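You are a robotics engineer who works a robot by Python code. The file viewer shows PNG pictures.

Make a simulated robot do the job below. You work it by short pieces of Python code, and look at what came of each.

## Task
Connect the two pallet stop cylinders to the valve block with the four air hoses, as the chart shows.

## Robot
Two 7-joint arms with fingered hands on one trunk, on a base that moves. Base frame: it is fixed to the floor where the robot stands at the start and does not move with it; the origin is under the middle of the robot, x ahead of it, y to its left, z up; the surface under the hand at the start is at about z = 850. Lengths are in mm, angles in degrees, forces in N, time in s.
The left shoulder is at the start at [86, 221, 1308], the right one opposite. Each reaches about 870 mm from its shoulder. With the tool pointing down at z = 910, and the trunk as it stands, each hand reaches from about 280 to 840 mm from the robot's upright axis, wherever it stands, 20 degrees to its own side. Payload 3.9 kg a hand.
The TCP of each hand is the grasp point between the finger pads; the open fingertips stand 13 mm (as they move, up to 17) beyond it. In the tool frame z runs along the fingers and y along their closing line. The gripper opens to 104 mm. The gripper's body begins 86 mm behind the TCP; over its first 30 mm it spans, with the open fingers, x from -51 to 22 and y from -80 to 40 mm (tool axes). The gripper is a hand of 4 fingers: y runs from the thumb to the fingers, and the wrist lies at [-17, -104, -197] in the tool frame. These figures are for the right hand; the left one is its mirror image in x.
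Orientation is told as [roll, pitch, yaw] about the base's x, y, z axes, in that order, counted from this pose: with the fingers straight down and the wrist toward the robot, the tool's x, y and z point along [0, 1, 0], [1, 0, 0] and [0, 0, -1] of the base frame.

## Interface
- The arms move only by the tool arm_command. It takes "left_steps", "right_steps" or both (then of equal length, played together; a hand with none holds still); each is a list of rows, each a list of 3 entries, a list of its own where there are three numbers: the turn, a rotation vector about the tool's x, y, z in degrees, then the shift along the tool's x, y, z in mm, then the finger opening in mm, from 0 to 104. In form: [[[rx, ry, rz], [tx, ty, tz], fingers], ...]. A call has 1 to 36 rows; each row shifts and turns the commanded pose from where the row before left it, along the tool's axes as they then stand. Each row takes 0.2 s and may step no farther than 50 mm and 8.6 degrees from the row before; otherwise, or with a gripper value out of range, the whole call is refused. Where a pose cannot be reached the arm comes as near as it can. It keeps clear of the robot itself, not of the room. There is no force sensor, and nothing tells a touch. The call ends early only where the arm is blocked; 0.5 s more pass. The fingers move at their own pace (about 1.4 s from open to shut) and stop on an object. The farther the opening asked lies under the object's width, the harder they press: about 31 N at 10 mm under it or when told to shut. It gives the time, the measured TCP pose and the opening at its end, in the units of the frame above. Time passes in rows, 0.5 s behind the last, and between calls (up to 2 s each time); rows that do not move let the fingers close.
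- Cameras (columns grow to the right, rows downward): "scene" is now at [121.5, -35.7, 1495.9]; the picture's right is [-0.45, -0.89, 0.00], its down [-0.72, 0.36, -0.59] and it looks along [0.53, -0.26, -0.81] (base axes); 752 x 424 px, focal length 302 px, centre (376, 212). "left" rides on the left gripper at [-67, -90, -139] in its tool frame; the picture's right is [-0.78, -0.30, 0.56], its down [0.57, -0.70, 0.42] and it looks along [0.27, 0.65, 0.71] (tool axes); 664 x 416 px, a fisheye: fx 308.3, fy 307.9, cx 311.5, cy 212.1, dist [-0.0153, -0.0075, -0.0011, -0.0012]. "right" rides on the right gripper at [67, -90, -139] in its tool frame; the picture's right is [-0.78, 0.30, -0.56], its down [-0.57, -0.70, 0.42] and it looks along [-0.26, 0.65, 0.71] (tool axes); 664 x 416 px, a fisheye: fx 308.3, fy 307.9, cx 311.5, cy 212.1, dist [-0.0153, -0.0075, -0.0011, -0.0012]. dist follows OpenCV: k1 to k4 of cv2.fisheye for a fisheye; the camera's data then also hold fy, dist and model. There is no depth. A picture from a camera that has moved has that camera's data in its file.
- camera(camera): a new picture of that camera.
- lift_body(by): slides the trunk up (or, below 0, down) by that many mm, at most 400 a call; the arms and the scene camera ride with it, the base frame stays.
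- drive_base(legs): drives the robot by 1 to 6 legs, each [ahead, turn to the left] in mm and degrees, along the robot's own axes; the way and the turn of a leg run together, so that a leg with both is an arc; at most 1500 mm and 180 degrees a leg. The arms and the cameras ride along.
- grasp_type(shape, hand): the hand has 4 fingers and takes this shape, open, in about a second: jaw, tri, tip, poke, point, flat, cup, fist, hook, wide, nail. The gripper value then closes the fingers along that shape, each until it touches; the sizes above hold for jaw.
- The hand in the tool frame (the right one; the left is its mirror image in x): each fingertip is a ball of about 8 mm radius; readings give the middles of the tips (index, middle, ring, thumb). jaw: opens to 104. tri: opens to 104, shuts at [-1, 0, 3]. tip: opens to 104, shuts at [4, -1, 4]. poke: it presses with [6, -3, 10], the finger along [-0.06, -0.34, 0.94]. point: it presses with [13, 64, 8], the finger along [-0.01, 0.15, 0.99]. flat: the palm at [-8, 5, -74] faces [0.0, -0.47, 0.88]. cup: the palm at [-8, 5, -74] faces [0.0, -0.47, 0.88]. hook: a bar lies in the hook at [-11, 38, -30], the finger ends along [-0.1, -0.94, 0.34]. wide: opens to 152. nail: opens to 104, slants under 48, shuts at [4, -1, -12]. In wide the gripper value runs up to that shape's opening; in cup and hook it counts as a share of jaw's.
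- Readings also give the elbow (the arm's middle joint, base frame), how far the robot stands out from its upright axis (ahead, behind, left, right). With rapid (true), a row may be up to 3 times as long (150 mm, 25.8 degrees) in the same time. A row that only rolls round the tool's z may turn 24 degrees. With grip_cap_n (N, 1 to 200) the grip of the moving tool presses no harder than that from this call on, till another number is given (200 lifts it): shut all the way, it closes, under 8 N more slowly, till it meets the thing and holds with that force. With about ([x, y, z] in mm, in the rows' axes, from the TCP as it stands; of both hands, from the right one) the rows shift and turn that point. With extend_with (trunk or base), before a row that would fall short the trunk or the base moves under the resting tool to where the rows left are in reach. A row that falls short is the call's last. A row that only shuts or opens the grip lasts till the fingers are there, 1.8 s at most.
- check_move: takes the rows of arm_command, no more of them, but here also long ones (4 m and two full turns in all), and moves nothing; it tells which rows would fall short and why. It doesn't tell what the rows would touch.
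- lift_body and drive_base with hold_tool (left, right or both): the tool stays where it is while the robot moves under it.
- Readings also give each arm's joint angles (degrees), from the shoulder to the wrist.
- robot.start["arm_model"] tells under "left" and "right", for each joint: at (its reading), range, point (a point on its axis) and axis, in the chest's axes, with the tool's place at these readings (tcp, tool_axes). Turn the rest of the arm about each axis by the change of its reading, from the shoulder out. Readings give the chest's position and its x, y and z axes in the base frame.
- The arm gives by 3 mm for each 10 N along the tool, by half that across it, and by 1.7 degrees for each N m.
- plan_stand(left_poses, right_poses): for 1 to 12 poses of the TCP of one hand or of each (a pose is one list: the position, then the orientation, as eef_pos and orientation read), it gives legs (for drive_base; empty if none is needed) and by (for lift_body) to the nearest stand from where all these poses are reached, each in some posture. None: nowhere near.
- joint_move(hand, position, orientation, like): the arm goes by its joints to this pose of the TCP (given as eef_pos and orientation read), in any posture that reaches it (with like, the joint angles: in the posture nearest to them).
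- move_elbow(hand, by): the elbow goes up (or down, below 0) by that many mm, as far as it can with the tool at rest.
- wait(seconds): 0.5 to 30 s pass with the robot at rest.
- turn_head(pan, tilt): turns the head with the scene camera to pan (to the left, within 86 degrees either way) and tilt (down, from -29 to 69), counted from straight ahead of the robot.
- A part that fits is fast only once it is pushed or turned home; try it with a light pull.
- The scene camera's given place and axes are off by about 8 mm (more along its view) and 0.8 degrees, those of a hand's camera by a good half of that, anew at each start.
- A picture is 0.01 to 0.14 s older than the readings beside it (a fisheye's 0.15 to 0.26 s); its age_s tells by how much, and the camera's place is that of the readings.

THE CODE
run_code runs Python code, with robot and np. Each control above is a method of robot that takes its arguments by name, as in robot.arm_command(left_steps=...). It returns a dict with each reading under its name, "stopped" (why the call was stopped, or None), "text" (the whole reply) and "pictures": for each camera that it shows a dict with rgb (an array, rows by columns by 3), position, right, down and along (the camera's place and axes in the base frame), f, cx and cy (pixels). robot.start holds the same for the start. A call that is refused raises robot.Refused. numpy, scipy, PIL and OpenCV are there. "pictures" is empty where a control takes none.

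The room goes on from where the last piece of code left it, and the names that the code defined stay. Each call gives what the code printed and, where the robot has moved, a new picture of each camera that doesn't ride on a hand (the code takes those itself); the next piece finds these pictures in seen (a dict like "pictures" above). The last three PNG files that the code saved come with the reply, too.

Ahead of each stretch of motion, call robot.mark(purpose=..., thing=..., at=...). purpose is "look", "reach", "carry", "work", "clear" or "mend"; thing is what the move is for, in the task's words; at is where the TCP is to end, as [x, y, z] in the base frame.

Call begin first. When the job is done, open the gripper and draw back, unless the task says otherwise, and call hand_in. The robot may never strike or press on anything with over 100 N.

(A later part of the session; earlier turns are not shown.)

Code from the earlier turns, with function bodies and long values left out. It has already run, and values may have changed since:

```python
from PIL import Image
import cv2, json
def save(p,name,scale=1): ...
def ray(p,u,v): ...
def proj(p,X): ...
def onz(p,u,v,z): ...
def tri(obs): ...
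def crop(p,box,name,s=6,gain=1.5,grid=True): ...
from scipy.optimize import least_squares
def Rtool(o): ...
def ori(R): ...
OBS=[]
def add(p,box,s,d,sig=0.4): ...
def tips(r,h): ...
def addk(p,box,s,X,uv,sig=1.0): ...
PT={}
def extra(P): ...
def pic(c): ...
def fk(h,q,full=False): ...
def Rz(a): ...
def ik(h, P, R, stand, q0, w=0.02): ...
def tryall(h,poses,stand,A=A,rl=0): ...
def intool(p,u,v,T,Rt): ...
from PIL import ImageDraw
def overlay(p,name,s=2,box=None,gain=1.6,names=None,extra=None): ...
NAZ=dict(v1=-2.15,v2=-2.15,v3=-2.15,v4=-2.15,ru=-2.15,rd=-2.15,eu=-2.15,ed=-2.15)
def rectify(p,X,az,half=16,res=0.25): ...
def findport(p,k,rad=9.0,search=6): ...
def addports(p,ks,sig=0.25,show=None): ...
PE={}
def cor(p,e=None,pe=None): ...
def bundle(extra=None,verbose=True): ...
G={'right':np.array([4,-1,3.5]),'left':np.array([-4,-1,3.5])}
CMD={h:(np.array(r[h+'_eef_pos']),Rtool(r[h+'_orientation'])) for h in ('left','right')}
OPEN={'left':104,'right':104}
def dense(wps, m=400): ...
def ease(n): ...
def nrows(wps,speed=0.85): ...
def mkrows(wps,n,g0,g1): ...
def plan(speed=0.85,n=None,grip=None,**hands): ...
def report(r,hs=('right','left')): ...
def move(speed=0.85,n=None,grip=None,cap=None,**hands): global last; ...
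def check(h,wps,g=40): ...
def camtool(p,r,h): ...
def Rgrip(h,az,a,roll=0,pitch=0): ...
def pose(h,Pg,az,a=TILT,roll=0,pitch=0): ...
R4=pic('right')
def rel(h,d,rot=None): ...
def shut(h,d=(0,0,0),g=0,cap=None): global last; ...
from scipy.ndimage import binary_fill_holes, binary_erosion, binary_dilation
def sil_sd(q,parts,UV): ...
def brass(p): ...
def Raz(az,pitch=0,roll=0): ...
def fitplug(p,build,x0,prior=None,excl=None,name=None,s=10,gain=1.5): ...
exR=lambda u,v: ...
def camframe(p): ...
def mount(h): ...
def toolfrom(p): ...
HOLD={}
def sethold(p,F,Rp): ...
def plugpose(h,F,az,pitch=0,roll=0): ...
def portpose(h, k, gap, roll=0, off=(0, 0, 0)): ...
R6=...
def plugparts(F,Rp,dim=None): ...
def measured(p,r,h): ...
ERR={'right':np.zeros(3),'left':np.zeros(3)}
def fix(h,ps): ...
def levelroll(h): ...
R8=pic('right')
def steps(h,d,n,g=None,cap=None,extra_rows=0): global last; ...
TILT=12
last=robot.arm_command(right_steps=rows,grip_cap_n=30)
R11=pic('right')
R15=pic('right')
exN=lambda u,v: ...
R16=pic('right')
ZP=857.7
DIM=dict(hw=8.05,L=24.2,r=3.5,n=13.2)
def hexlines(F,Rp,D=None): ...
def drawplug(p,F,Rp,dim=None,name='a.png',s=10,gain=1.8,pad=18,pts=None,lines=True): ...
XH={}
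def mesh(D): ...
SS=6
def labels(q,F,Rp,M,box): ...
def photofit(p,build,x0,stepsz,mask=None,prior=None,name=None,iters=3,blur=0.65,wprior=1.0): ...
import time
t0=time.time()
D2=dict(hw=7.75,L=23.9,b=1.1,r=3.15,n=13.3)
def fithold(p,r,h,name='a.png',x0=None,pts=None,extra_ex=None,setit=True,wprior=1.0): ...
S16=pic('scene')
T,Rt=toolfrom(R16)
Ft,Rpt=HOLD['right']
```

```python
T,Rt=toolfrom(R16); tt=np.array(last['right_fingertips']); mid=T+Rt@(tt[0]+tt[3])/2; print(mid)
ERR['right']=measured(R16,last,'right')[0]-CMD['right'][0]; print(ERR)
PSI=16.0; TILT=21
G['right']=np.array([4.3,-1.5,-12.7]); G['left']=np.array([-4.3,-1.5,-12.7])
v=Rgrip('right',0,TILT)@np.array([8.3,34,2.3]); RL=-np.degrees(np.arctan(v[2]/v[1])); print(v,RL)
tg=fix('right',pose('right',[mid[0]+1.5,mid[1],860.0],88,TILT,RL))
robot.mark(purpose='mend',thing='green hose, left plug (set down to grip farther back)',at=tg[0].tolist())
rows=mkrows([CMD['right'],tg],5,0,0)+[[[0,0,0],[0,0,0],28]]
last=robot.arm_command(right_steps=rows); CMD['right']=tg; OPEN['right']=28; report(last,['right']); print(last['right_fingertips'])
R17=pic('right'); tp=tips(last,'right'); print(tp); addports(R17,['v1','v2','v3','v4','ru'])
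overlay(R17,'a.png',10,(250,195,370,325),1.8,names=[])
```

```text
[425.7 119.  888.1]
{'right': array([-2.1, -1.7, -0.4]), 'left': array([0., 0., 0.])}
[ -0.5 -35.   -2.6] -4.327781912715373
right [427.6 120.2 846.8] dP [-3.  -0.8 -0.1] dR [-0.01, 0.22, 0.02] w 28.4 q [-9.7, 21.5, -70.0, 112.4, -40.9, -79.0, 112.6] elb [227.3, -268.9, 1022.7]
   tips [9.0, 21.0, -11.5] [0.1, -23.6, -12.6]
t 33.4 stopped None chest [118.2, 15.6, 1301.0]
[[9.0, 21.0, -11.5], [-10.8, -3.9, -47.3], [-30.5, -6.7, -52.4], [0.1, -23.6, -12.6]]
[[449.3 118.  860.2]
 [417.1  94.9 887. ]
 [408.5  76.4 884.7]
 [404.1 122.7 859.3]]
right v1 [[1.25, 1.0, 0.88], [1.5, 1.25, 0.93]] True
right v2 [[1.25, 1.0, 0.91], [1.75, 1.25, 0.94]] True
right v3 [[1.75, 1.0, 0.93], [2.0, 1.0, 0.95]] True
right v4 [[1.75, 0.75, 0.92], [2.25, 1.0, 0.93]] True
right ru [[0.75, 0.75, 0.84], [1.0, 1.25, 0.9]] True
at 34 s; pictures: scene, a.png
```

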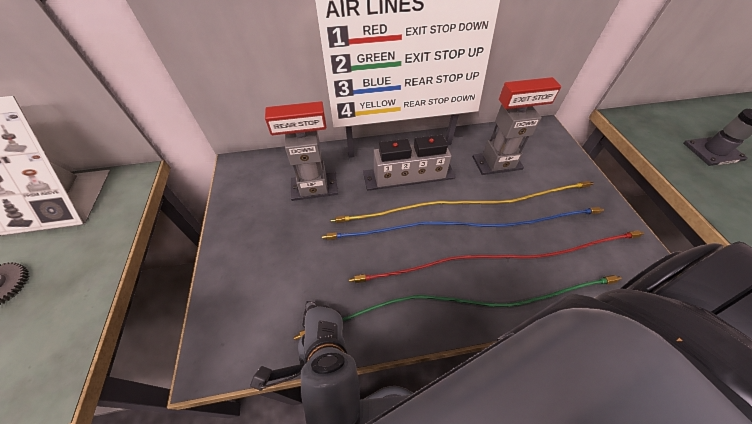

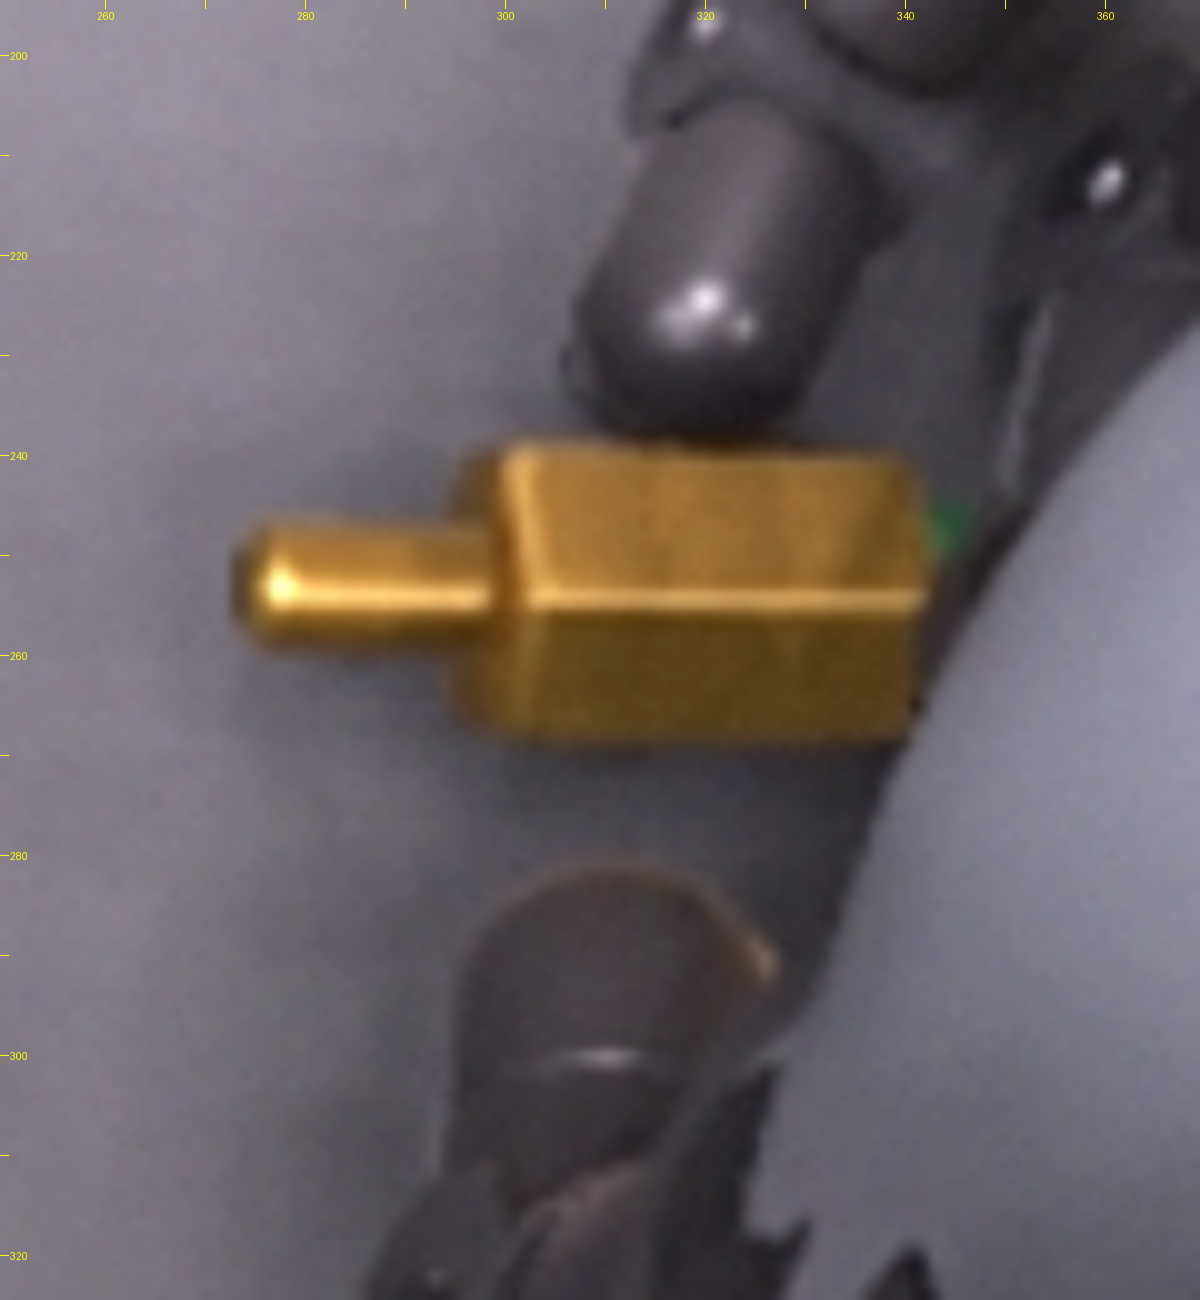

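```python
def fittable(p,r,h,F0,az0,name='a.png',extra_ex=None,band=None):
    T,Rt=toolfrom(p); q=cor(p); tt=np.array(r[h+'_fingertips']); ui,ut=proj(q,T+Rt@tt[0]),proj(q,T+Rt@tt[3])+[0,2]
    def ex(u,v):
        uu=u if h=='right' else 2*q['cx']-u
        m=(np.hypot(u-ui[0],v-ui[1])<14)|(np.hypot(u-ut[0],v-ut[1])<18)|(uu>343-(v-255)*0.45)|((v>ut[1])&(uu>275))
        if extra_ex is not None: m|=extra_ex(u,v)
        return m
    b=lambda x:(np.array([x[0],x[1],ZP]),Raz(x[2]),None)
    x,e=fitplug(p,b,[F0[0],F0[1],az0],excl=ex)
    x2,e2,sd=photofit(p,lambda x:(np.array([x[0],x[1],ZP]),Raz(x[2]),D2),x,[.2,.2,.7],mask=ex,iters=2)
    print('table fit',np.round(x,2).tolist(),round(e,3),np.round(x2,2).tolist(),round(e2,3))
    x=(x+x2)/2
    if name: drawplug(p,*b(x),name=name)
    return np.array([x[0],x[1],ZP]),x[2]
def refit(p,ks):
    # pose of this one picture from the known ports
    ob=[o for o in OBS if o[0] is p and o[1] in ks]
    if not ob: return
    X=np.array([PT[o[1]] for o in ob]); uv=np.array([o[2:4] for o in ob]); s=np.array([o[4] for o in ob])[:,None]
    f=lambda pe:np.r_[((proj(cor(p,None,pe),X)-uv)/s).ravel(),pe/[.7,.7,.7,.07,.07,.07]]
    PE[id(p)]=least_squares(f,np.zeros(6),loss='soft_l1',f_scale=2).x; print('pe',np.round(PE[id(p)],2).tolist())
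PORTS=['v1','v2','v3','v4','ru','rd','eu','ed']
refit(R17,PORTS)
F,azG=fittable(R17,last,'right',onz(cor(R17),298,254,ZP),102)
ERR['right']=toolfrom(R17)[0]-CMD['right'][0]; print(ERR,F,azG)
```

```text
pe [0.59, 0.32, 0.43, -0.0, -0.04, 0.06]
table fit [429.56, 130.39, 97.84] 0.137 [429.84, 130.29, 96.62] 0.115
{'right': array([-3.2, -0.5, -0.4]), 'left': array([0., 0., 0.])} [429.7 130.3 857.7] 97.23215885337481
at 34 s; pictures: a.png
```

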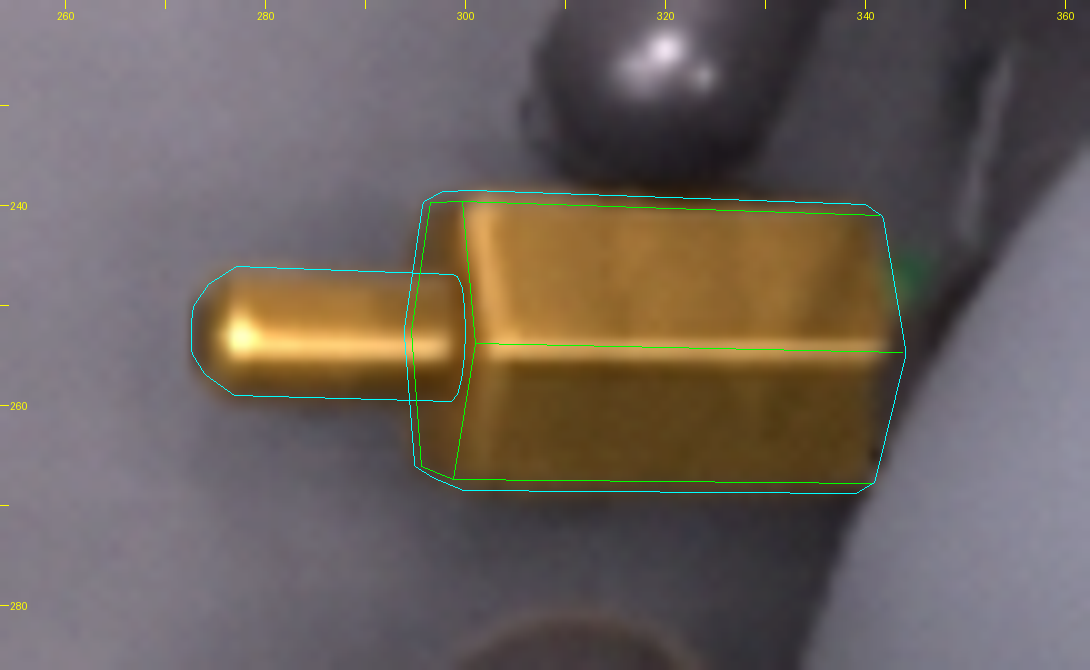

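```python
RL=-2.5
Pg=F-Raz(azG)[:,0]*19; Pg[2]=856.0
tg=fix('right',pose('right',Pg,azG,TILT,RL))
up=fix('right',pose('right',(Pg+[426.7,120.3,856])/2+[0,0,8],(azG+88)/2,TILT,RL))
robot.mark(purpose='mend',thing='green hose, left plug (grip farther back)',at=tg[0].tolist())
r=move(right=[up,tg],n=5,grip={'right':24})
R18=pic('right'); tp=tips(last,'right'); print(tp); addports(R18,['v1','v2','v3','v4','ru']); refit(R18,PORTS)
print(toolfrom(R18)[0]-CMD['right'][0]-ERR['right'])
F,az=fittable(R18,last,'right',F,azG); print((F-(tp[0]+tp[3])/2)@Raz(az))
```

```text
right [432.5 110.7 845.7] dP [-3.6 -1.7  2.8] dR [0.32, 0.11, -0.01] w 25.5 q [-8.2, 27.5, -68.4, 116.6, -33.7, -72.5, 105.4] elb [241.8, -297.2, 1035.6]
   tips [8.5, 19.5, -12.3] [1.1, -20.3, -13.6]
t 34.9 stopped None chest [117.8, 15.6, 1301.1]
[[453.1 111.4 859.1]
 [427.1  83.8 884.6]
 [420.8  64.5 885.6]
 [412.7 109.5 860. ]]
right v1 [[-5.75, 1.5, 0.84], [-5.5, 2.0, 0.9]] True
right v2 [[-5.75, 1.5, 0.77], [-5.75, 1.5, 0.85]] True
right v3 [[-5.75, 1.5, 0.57], [-5.75, 1.5, 0.74]] False
right v4 [[-5.75, 1.5, 0.44], [-5.75, 1.5, 0.62]] False
right ru [[-4.75, 2.0, 0.83], [-4.75, 2.25, 0.92]] True
pe [-0.43, -2.78, 1.31, -0.03, -0.07, -0.25]
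[-0.5 -3.3  3. ]
table fit [429.03, 127.78, 94.29] 0.105 [428.83, 127.81, 94.07] 0.159
[17.6  2.7 -1.8]
at 35 s; pictures: scene, a.png
```

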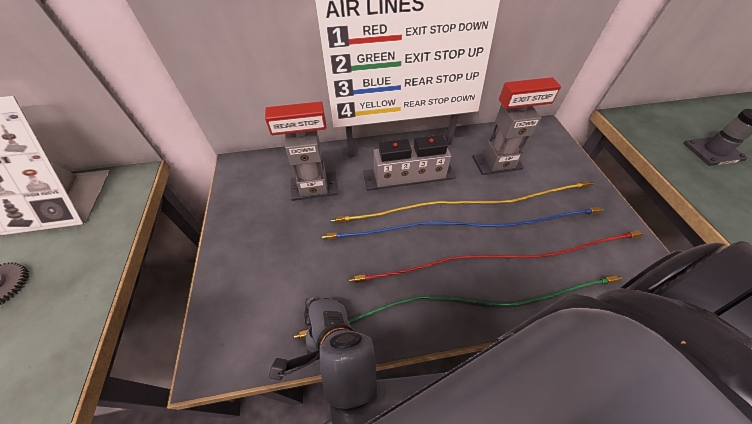

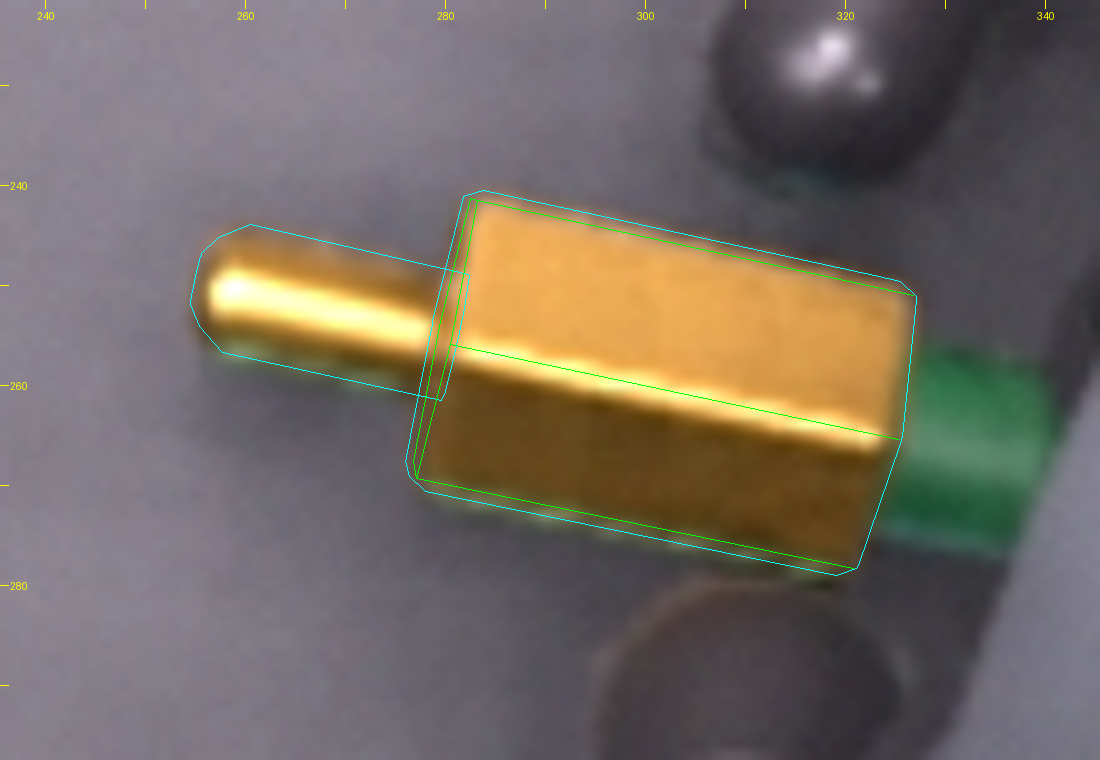

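```python
OBS[:]=[o for o in OBS if o[0] is not R18]
R18=pic('right'); addports(R18,['v1','v2','v3','v4','ru']); refit(R18,PORTS)
def pinchmid(p,r,h):
    T,Rt=toolfrom(p); tt=np.array(r[h+'_fingertips']); return T+Rt@(tt[0]+tt[3])/2
F,az=fittable(R18,last,'right',F,az); d=(F-pinchmid(R18,last,'right'))@Raz(az); print(d)
```

```text
right v1 [[-5.75, 1.5, 0.83], [-5.5, 2.0, 0.9]] True
right v2 [[-5.75, 1.5, 0.76], [-5.75, 1.5, 0.85]] True
right v3 [[-5.75, 1.5, 0.58], [-5.75, 1.5, 0.74]] False
right v4 [[-5.75, 1.5, 0.44], [-5.75, 1.5, 0.62]] False
right ru [[-4.75, 2.25, 0.83], [-4.75, 2.25, 0.92]] True
pe [-0.41, -2.76, 1.35, -0.02, -0.08, -0.25]
table fit [429.07, 127.81, 94.33] 0.102 [428.9, 127.85, 93.98] 0.175
[19.6  2.4 -1.6]
at 35 s; pictures: a.png
```

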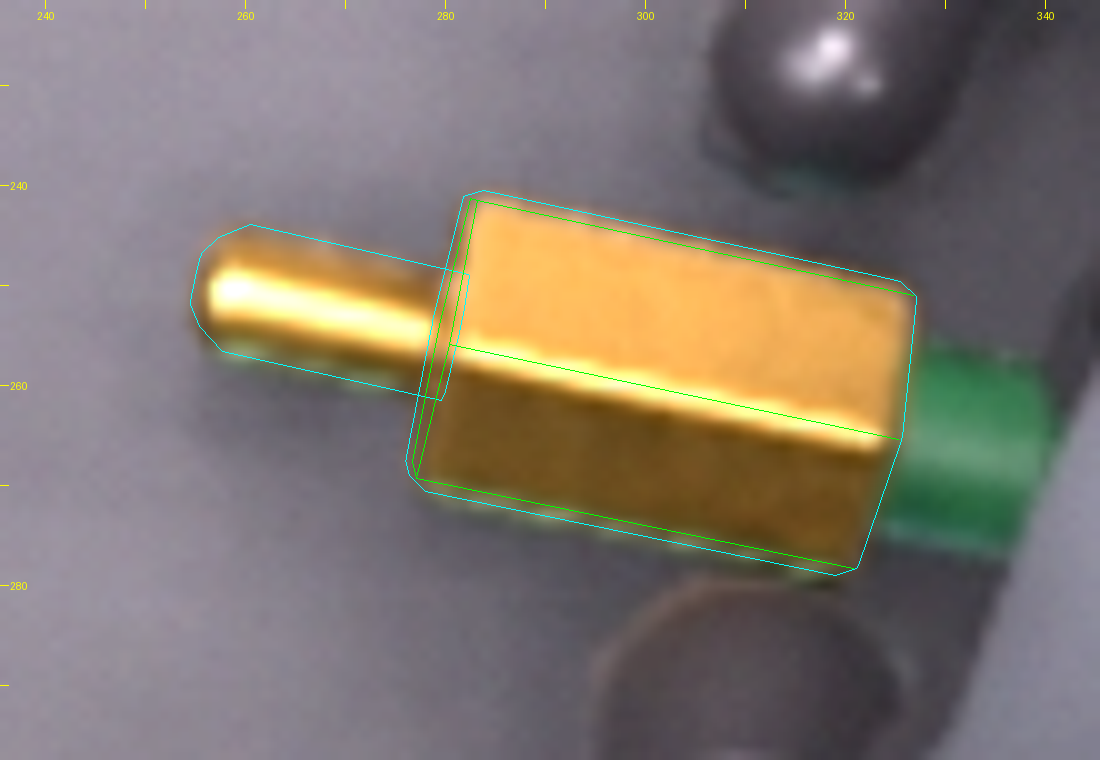

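```python
OBS[:]=[o for o in OBS if o[0] is not R18]
P,R=CMD['right']
rows=[[[0,0,0],[0,0,0],0],[[0,0,0],(R.T@[-1,1,1.5]).tolist(),0],[[0,0,0],[0,0,0],0]]
last=robot.arm_command(right_steps=rows,grip_cap_n=17); CMD['right']=(P+[-1,1,1.5],R); OPEN['right']=0; report(last,['right']); print(last['right_fingertips'])
R19=pic('right'); overlay(R19,'a.png',10,(240,205,360,315),1.8,names=[])
```

```text
right [432.7 112.2 845.6] dP [-2.4 -1.2  1.2] dR [0.13, 0.23, -0.1] w 12.9 q [-8.2, 27.2, -68.5, 116.6, -33.7, -72.8, 105.2] elb [240.3, -293.4, 1033.0]
   tips [7.5, 10.2, -12.9] [-1.1, -16.5, -13.4]
t 36.0 stopped None chest [118.0, 15.7, 1300.9]
[[7.5, 10.2, -12.9], [-10.4, -3.3, -49.0], [-30.9, -6.8, -56.7], [-1.1, -16.5, -13.4]]
at 36 s; pictures: scene, a.png
```

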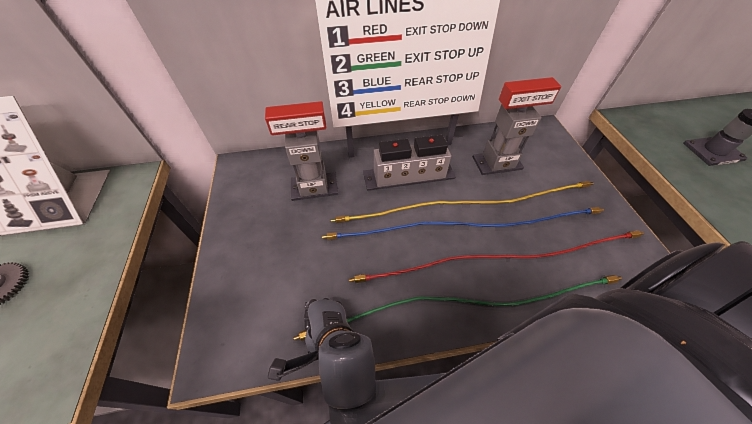

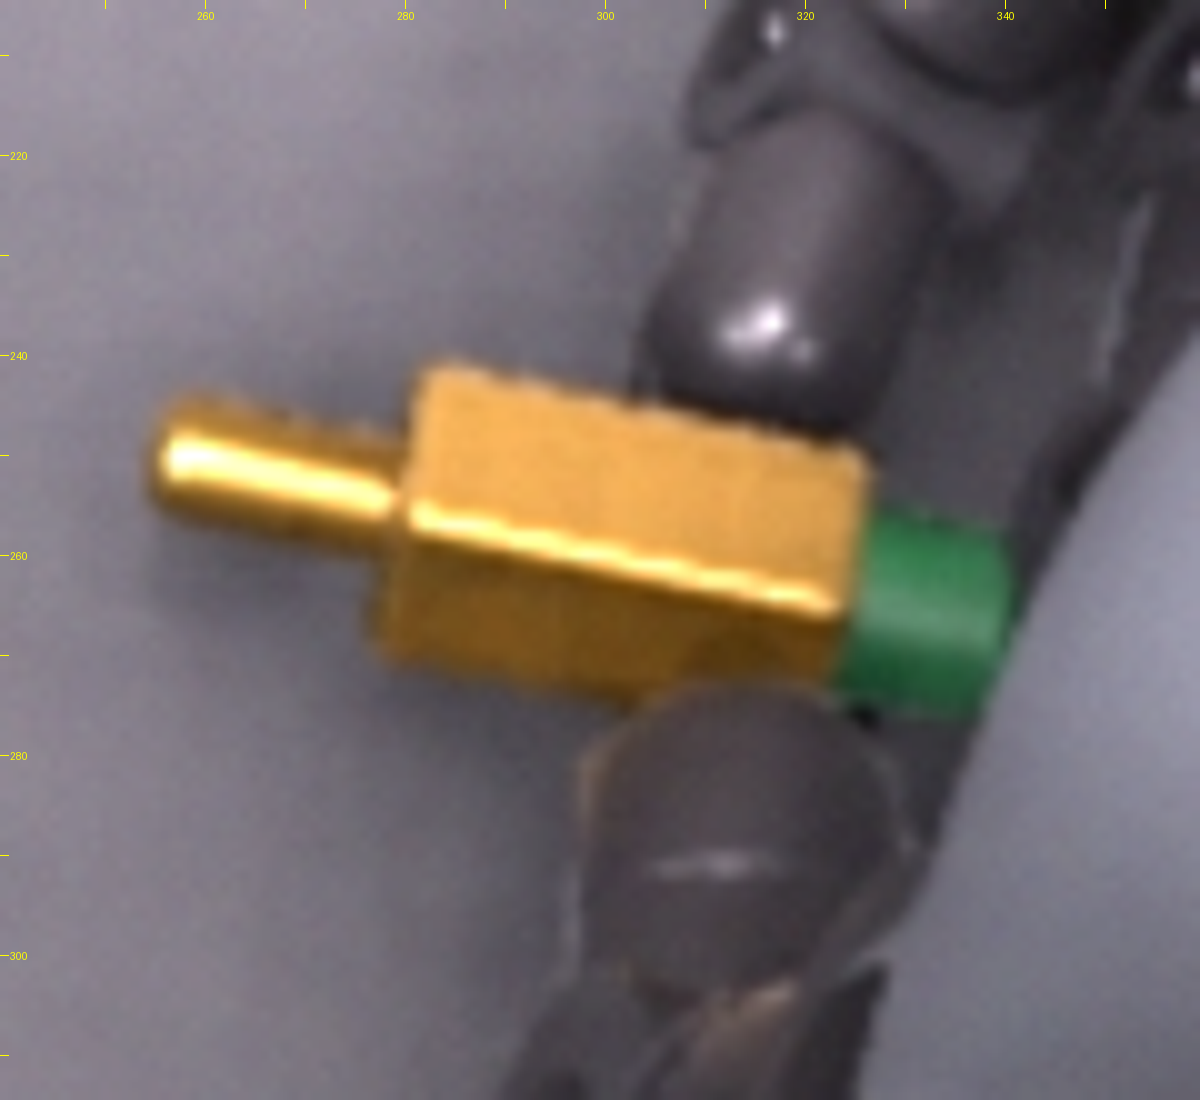

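```python
R20=pic('right'); overlay(R20,'a.png',7,(240,205,360,315),1.8,names=[])
r=steps('right',[0,0,7],3)
R21=pic('right'); overlay(R21,'b.png',7,(240,205,360,315),1.8,names=[]); print(last['right_fingertips'])
```

```text
right [431.9 110.9 851.3] dP [-3.2 -2.5 -0.1] dR [0.03, 0.24, -0.1] w 7.8 q [-7.7, 27.7, -69.0, 117.9, -33.3, -74.1, 105.3] elb [243.4, -292.1, 1033.4]
   tips [8.2, 8.8, -12.1] [-0.9, -16.1, -12.2]
t 37.0 stopped None chest [118.4, 15.6, 1301.1]
[[8.2, 8.8, -12.1], [-11.2, -2.9, -57.3], [-29.6, -5.4, -64.7], [-0.9, -16.1, -12.2]]
at 37 s; pictures: scene, a.png, b.png
```

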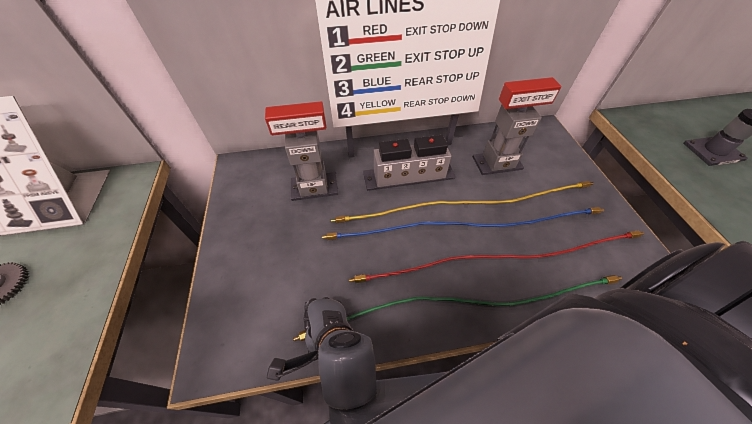

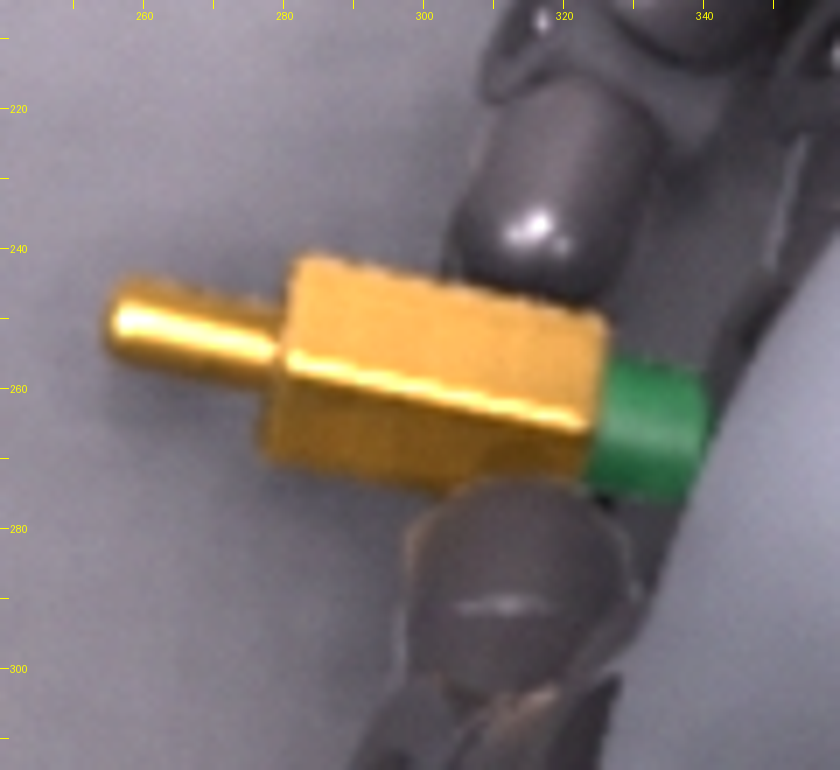

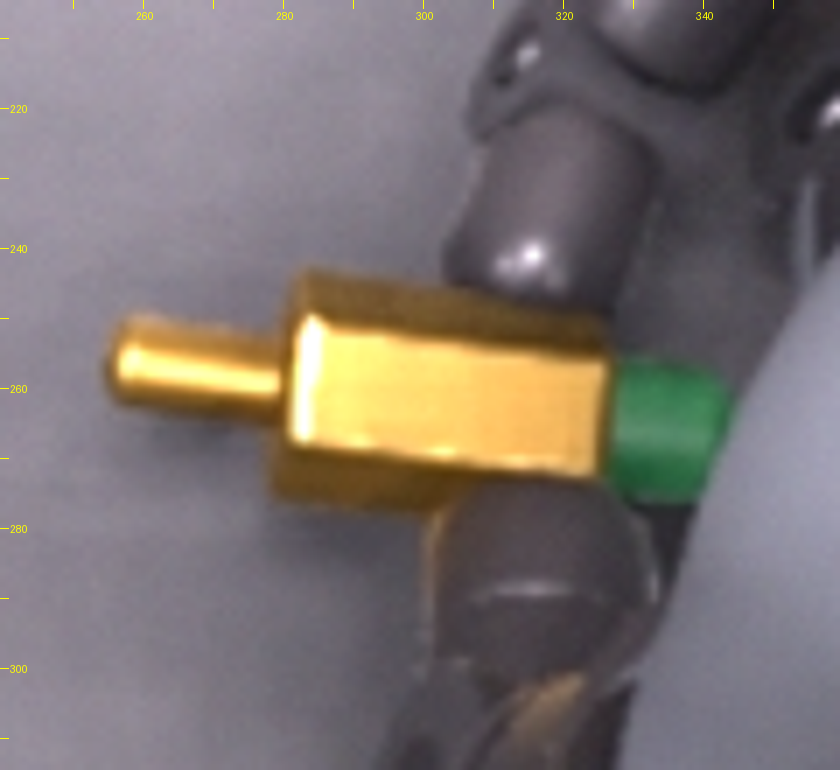

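```python
R22=pic('right')
x,F,Rp=fithold(R22,last,'right',x0=[19,2,1,5,2,30])
def clear(h):
    Ft,Rpt=HOLD[h]; m=np.array([1,1,1]) if h=='right' else np.array([-1,1,1])
    print('thumb IP',Rpt.T@(m*[11,-44,-30]-Ft),'MP',Rpt.T@(m*[14,-49,-56]-Ft),'cam',Rpt.T@(mount(h)[0]-Ft))
clear('right')
wp=[rel('right',[4,-2,30]),plugpose('right',[510,100,940],70),plugpose('right',[605,30,950],42),plugpose('right',[690,-90,935],12),portpose('right','v2',45,off=(0,0,1))]
kw=plan(right=wp,speed=0.6); c=robot.check_move(**kw); print(len(kw['right_steps']),c['text'])
check('right',wp+[portpose('right','v2',-4)])
```

```text
hold [18.91, 1.35, -1.46, 4.53, 3.58, 41.37] 0.199 prior [-0.42, -1.46] sd [0.08, 0.14, 0.28, 0.27, 0.5, 0.65]
thumb IP [-4.  36.  24.9] MP [-7.3 40.3 51. ] cam [ 26.9  64.2 149.3]
25 every row is in reach
right fingertips at the last pose, as now bent (base frame): [[703.0, -182.0, 903.0], [677.0, -162.0, 942.0], [659.0, -153.0, 943.0], [704.0, -156.0, 904.0]]
every row is in reach
right fingertips at the last pose, as now bent (base frame): [[752.0, -184.0, 902.0], [726.0, -164.0, 941.0], [708.0, -155.0, 942.0], [753.0, -157.0, 902.0]]
at 37 s; pictures: scene, a.png
```

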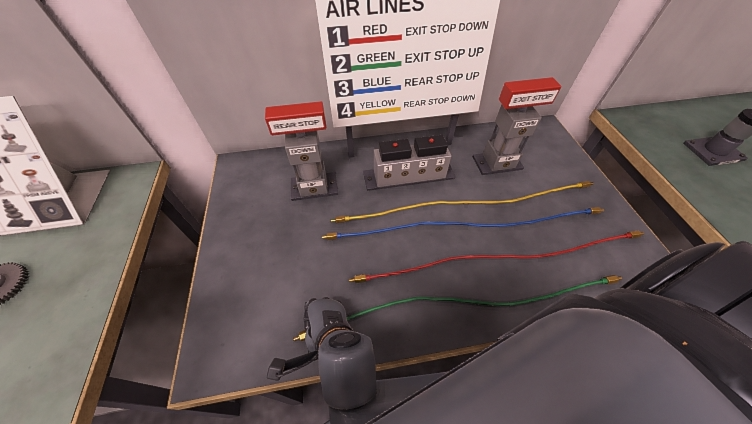

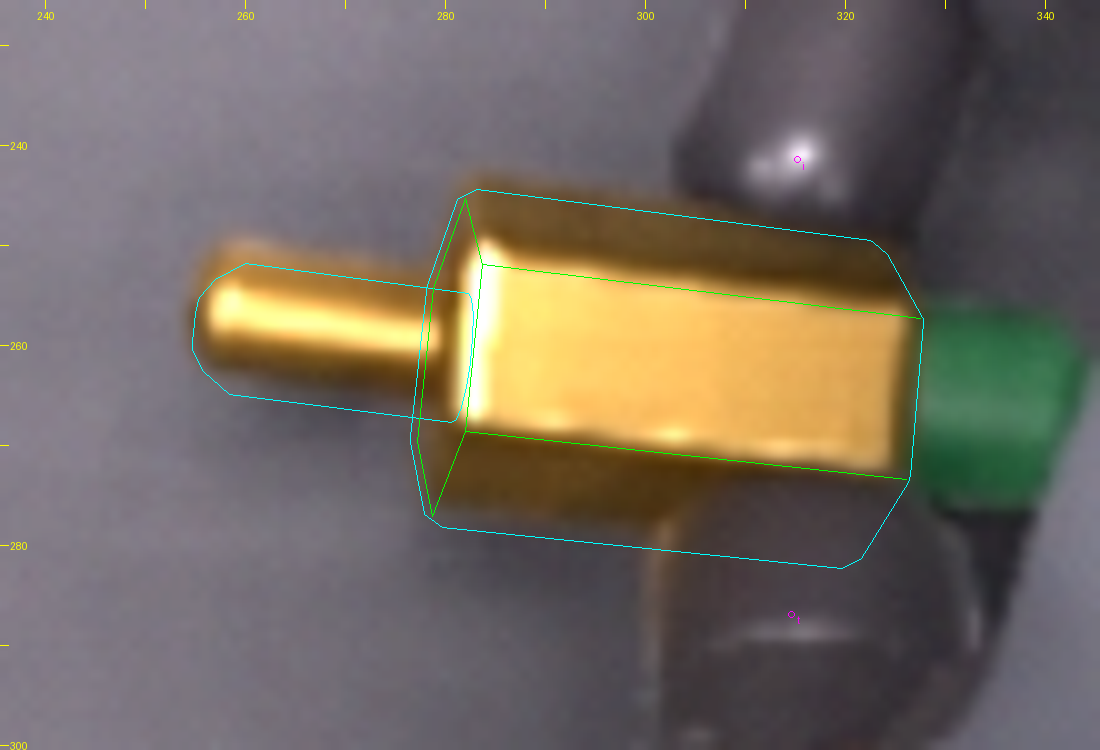

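```python
def photofit(p,build,x0,stepsz,mask=None,prior=None,name=None,iters=3,blur=0.65,wprior=1.0,wsil=3.0):
    q=cor(p); x=np.array(x0,float); stepsz=np.array(stepsz,float); raw=p['rgb'].astype(float); img=np.sqrt(np.minimum(raw,190))*14
    br=brass(p); br=np.where((raw[...,0]>190)&(raw[...,1]>150)&(raw[...,0]-raw[...,2]>25),1,br)
    for it in range(iters):
        F,Rp,D=build(x); M=mesh(D); uv=proj(q,np.vstack([f for pt in M for f,_,_ in pt])@Rp.T+F)
        u0,v0=np.floor(uv.min(0)-7).astype(int); u1,v1=np.ceil(uv.max(0)+7).astype(int); box=(u0,v0,u1,v1); H,W=v1-v0,u1-u0
        U,V=np.meshgrid(np.arange(u0,u1),np.arange(v0,v1))
        lab=labels(q,F,Rp,M,box); ins=lab[SS//2::SS,SS//2::SS]>0; near=binary_dilation(ins,iterations=5 if it==0 else 3)
        m=near&(~mask(U,V) if mask else True); I=img[v0:v1,u0:u1][m]
        ms=m&~binary_erosion(ins,iterations=4 if it==0 else 3); Bv=br[v0:v1,u0:u1][ms]; UVs=np.stack([U[ms],V[ms]],1).astype(float)
        un,vn=(U[m]-U.mean())/W,(V[m]-V.mean())/H
        cell=(np.arange(H*SS)[:,None]//SS*W+np.arange(W*SS)[None,:]//SS).ravel()
        cen=[(a,b_) for a in np.linspace(-.45,.45,5) for b_ in (-.3,.3)]
        BG=np.stack([np.exp(-((un-a)/.22)**2-((vn-b_)/.4)**2) for a,b_ in cen],1); BG/=BG.sum(1,keepdims=True)
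        def design(x):
            F,Rp,D=build(x)
            lab=labels(q,F,Rp,M,box).ravel().astype(int)
            C=np.bincount(cell*80+lab,minlength=H*W*80).reshape(H,W,80).astype(np.float32)/SS**2
            C=cv2.GaussianBlur(C,(0,0),blur)[m]
            return np.hstack([C[:,:1]*BG,C[:,1:],C[:,1:39]*un[:,None]*2])
        nb=BG.shape[1]; cb=np.median(img[v0:v1,u0:u1][m&~ins],0); cf=np.median(img[v0:v1,u0:u1][m&ins],0)
        c0=np.vstack([np.tile(cb,(nb,1)),np.tile(cf,(79,1)),np.zeros((38,3))])
        lam=np.r_[np.ones(nb)*.3,np.ones(79)*.2,np.ones(38)*1.0]
        w=np.ones(len(I)); ws=np.ones(len(Bv))
        def solve(A):
            Aw=A*w[:,None]; return c0+np.linalg.solve(Aw.T@A+np.diag(lam),Aw.T@(I-A@c0))
        def sil(x):
            F,Rp,_=build(x); return 1/(1+np.exp(sil_sd(q,plugparts(F,Rp,DIM),UVs)/.55))-Bv
        def res(x):
            A=design(x); c=solve(A); r=((A@c-I)*np.sqrt(w)[:,None]).ravel()/22
            r=np.r_[r,((c-c0)*np.sqrt(lam)[:,None]).ravel()/22,sil(x)*np.sqrt(ws)*wsil]
            return np.r_[r,np.array(prior(x))*wprior] if prior else r
        for k in range(5):
            A=design(x); e=np.linalg.norm(A@solve(A)-I,axis=1); w=1/np.sqrt(1+(e/12)**2); ws=1/np.sqrt(1+(sil(x)/.25)**2)
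            r0=res(x); J=np.stack([(res(x+d)-res(x-d))/2 for d in np.diag(stepsz)],1)
            dx=-np.linalg.solve(J.T@J+1e-3*np.eye(len(x)),J.T@r0); best=(r0@r0,0)
            for a in (.5,1,2):
                r1=res(x+a*dx*stepsz)
                if r1@r1<best[0]: best=(r1@r1,a)
            x=x+best[1]*dx*stepsz
            if best[1]==0: break
    sd=np.sqrt(np.diag(np.linalg.inv(J.T@J+1e-6*np.eye(len(x)))))*stepsz
    return x,best[0]/len(I),sd
for p,exc,x0 in ((R4,lambda u,v:(u>323)|((v<249)&(u>293)),[429.7,136.3,88.2]),(R11,lambda u,v:(u>341-(v-255)*.45)|((v>275)&(u>300))|((v<241)&(u>305)),[426.1,135.2,93]),(R18,lambda u,v:(u>342-(v-250)*.4)|((v>278)&(u>300)),[429,127.8,94])):
    x,e,sd=photofit(p,lambda x:(x[:3],Raz(*x[3:6]),D2),[x0[0],x0[1],ZP,x0[2],0,0],[.2,.2,.3,.7,1,1.5],mask=exc,iters=2)
    print(np.round(x,2).tolist(),round(e,3),np.round(sd,2).tolist())
x,F,Rp=fithold(R22,last,'right'); clear('right')
```

```text
[429.56, 136.36, 857.93, 88.51, 0.47, -0.5] 0.168 [0.17, 0.05, 0.32, 0.26, 0.49, 0.27]
[427.94, 134.56, 855.09, 92.2, -1.38, -1.49] 0.171 [0.19, 0.08, 0.3, 0.34, 0.49, 0.39]
[429.6, 127.69, 856.67, 94.34, 0.45, -1.27] 0.173 [0.15, 0.04, 0.26, 0.3, 0.54, 0.24]
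hold [19.04, 0.48, -1.11, 3.12, 4.21, 42.27] 0.191 prior [0.41, -1.4] sd [0.05, 0.11, 0.23, 0.18, 0.31, 0.37]
hold [19.04, 0.47, -1.15, 3.08, 4.18, 42.27] 0.193 prior [0.41, -1.41] sd [0.05, 0.11, 0.23, 0.18, 0.31, 0.36]
thumb IP [-4.7 36.7 24.7] MP [-7.9 41.  50.8] cam [ 26.8  65.5 148.8]
at 37 s; pictures: a.png
```

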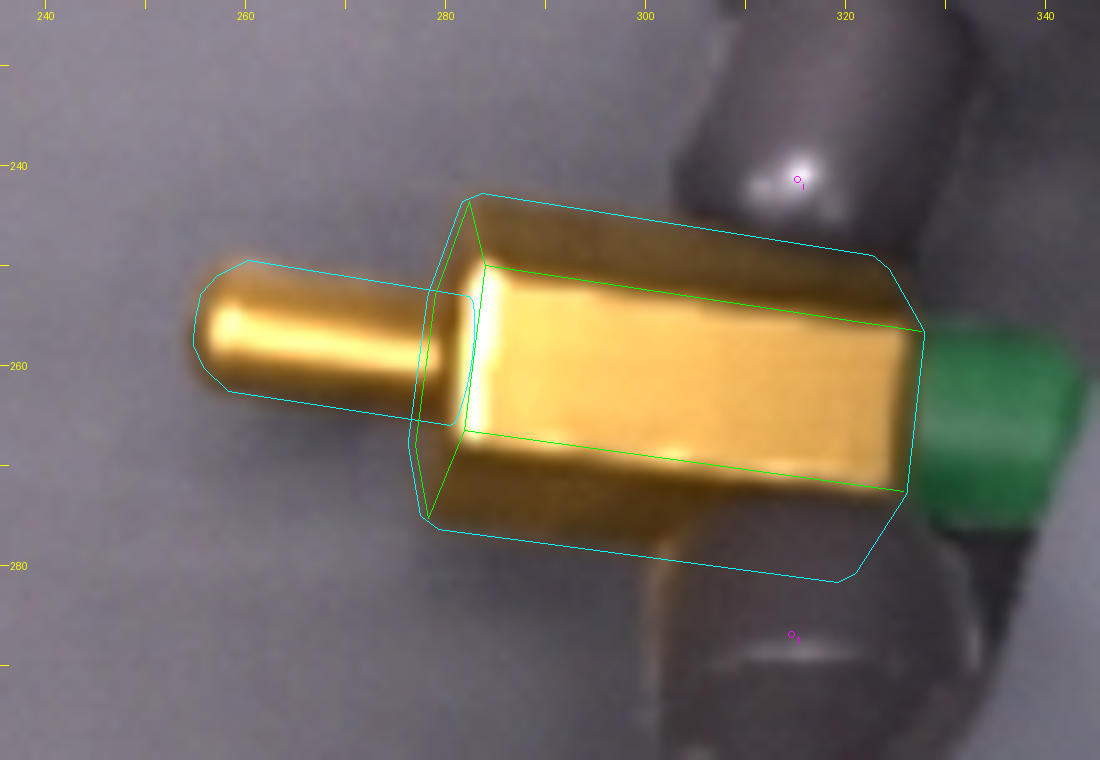

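```python
wp=[rel('right',[4,-2,30]),plugpose('right',[510,100,940],70),plugpose('right',[605,30,950],42),plugpose('right',[690,-90,935],12),portpose('right','v2',45,off=(0,0,1))]
robot.mark(purpose='carry',thing='green hose to valve port 2',at=wp[-1][0].tolist())
r=move(right=wp,speed=0.65)
R23=pic('right'); overlay(R23,'a.png',2,names=['v1','v2','v3','v4'])
if r['right_gripper_width']>1.5:
    x,F,Rp=fithold(R23,last,'right',name='b.png',x0=XH['right']); clear('right')
```

```text
right [ 702.8 -170.5  888. ] dP [-1.2 -0.6 -2.4] dR [0.1, 0.11, 0.01] w 7.7 q [13.7, 3.7, -7.8, 85.7, -28.8, -111.2, 134.2] elb [347.1, -162.5, 1027.5]
   tips [7.9, 8.7, -11.5] [-0.9, -16.1, -12.2]
t 42.0 stopped None chest [118.6, 15.4, 1301.4]
hold [19.65, 0.21, 0.22, 1.72, 3.39, 37.28] 0.199 prior [0.17, -0.78] sd [0.05, 0.13, 0.27, 0.3, 0.52, 1.0]
thumb IP [-6.6 36.7 23.7] MP [-10.2  40.9  49.8] cam [ 22.4  66.1 148.3]
at 42 s; pictures: scene, a.png, b.png
```

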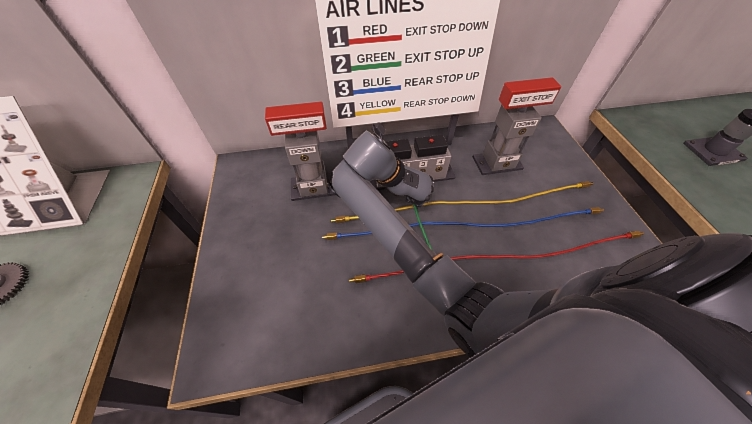

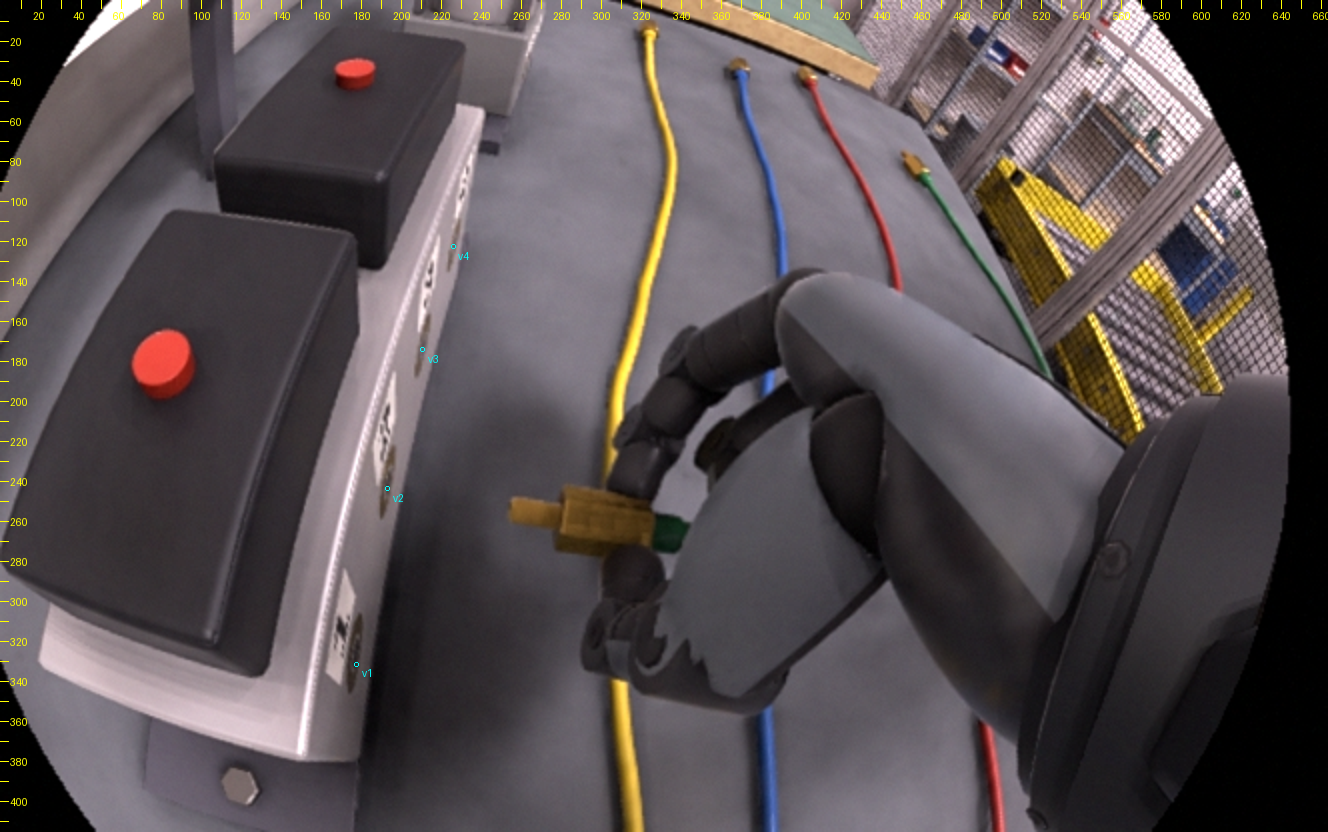

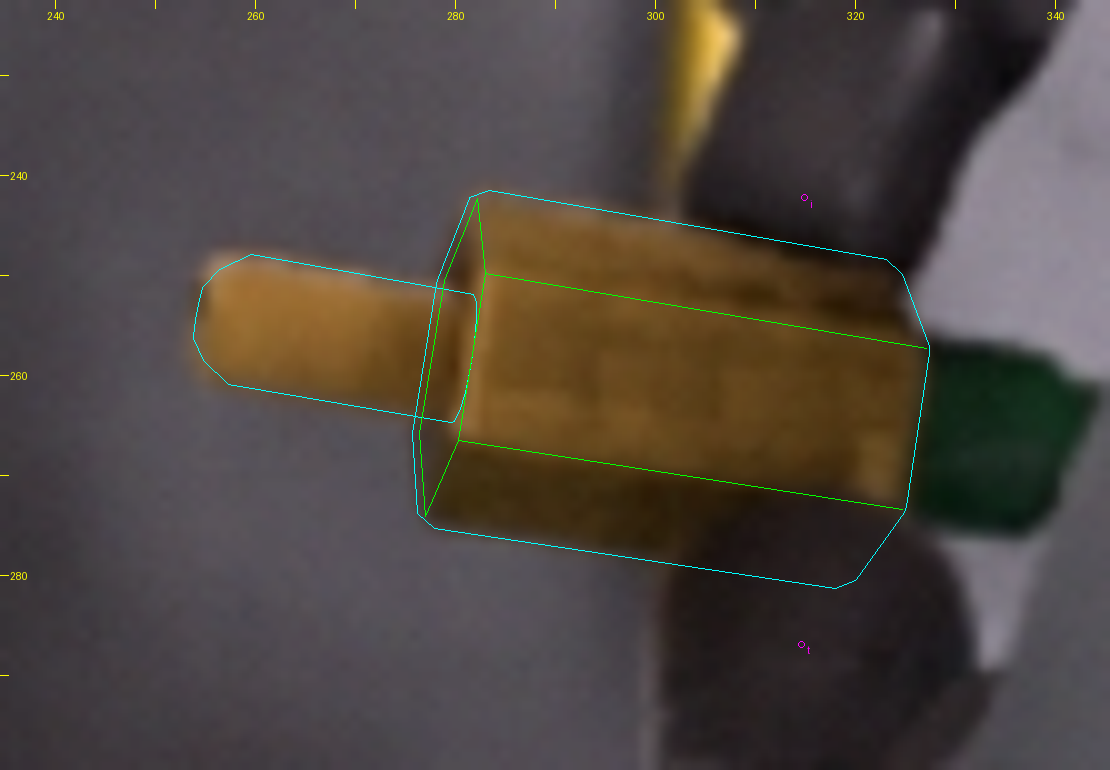

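```python
def ringoverlay(p,ks,name,s=9,half=(16,28),gain=2.0):
    q=cor(p); ims=[]
    for k in ks:
        u,v=np.round(proj(q,PT[k])).astype(int); box=(int(u-half[0]),int(v-half[1]),int(u+half[0]),int(v+half[1]))
        im=crop(p,box,None,s,gain); d=ImageDraw.Draw(im); Rn=Raz(NAZ[k])
        for rad in (10,3.3):
            for t in np.linspace(0,2*np.pi,24 if rad>5 else 8,endpoint=False):
                x,y=(proj(q,PT[k]+Rn@[0,rad*np.cos(t),rad*np.sin(t)])-box[:2]+.5)*s; d.point((x,y),fill=(0,255,255)); d.ellipse([x-1,y-1,x+1,y+1],outline=(0,255,255))
        ims.append(np.array(im))
    Image.fromarray(np.hstack(ims)).save(name)
ringoverlay(R23,['v1','v2','v3','v4'],'a.png')
ringoverlay(R6,['v1','v2','v3','v4'],'b.png')
overlay(R23,'c.png',4,(0,0,260,416),1.5,names=['b1','b2','vtFL','vtFR','vpFL','vpFR'])
```

```text
at 42 s; pictures: a.png, b.png, c.png
```

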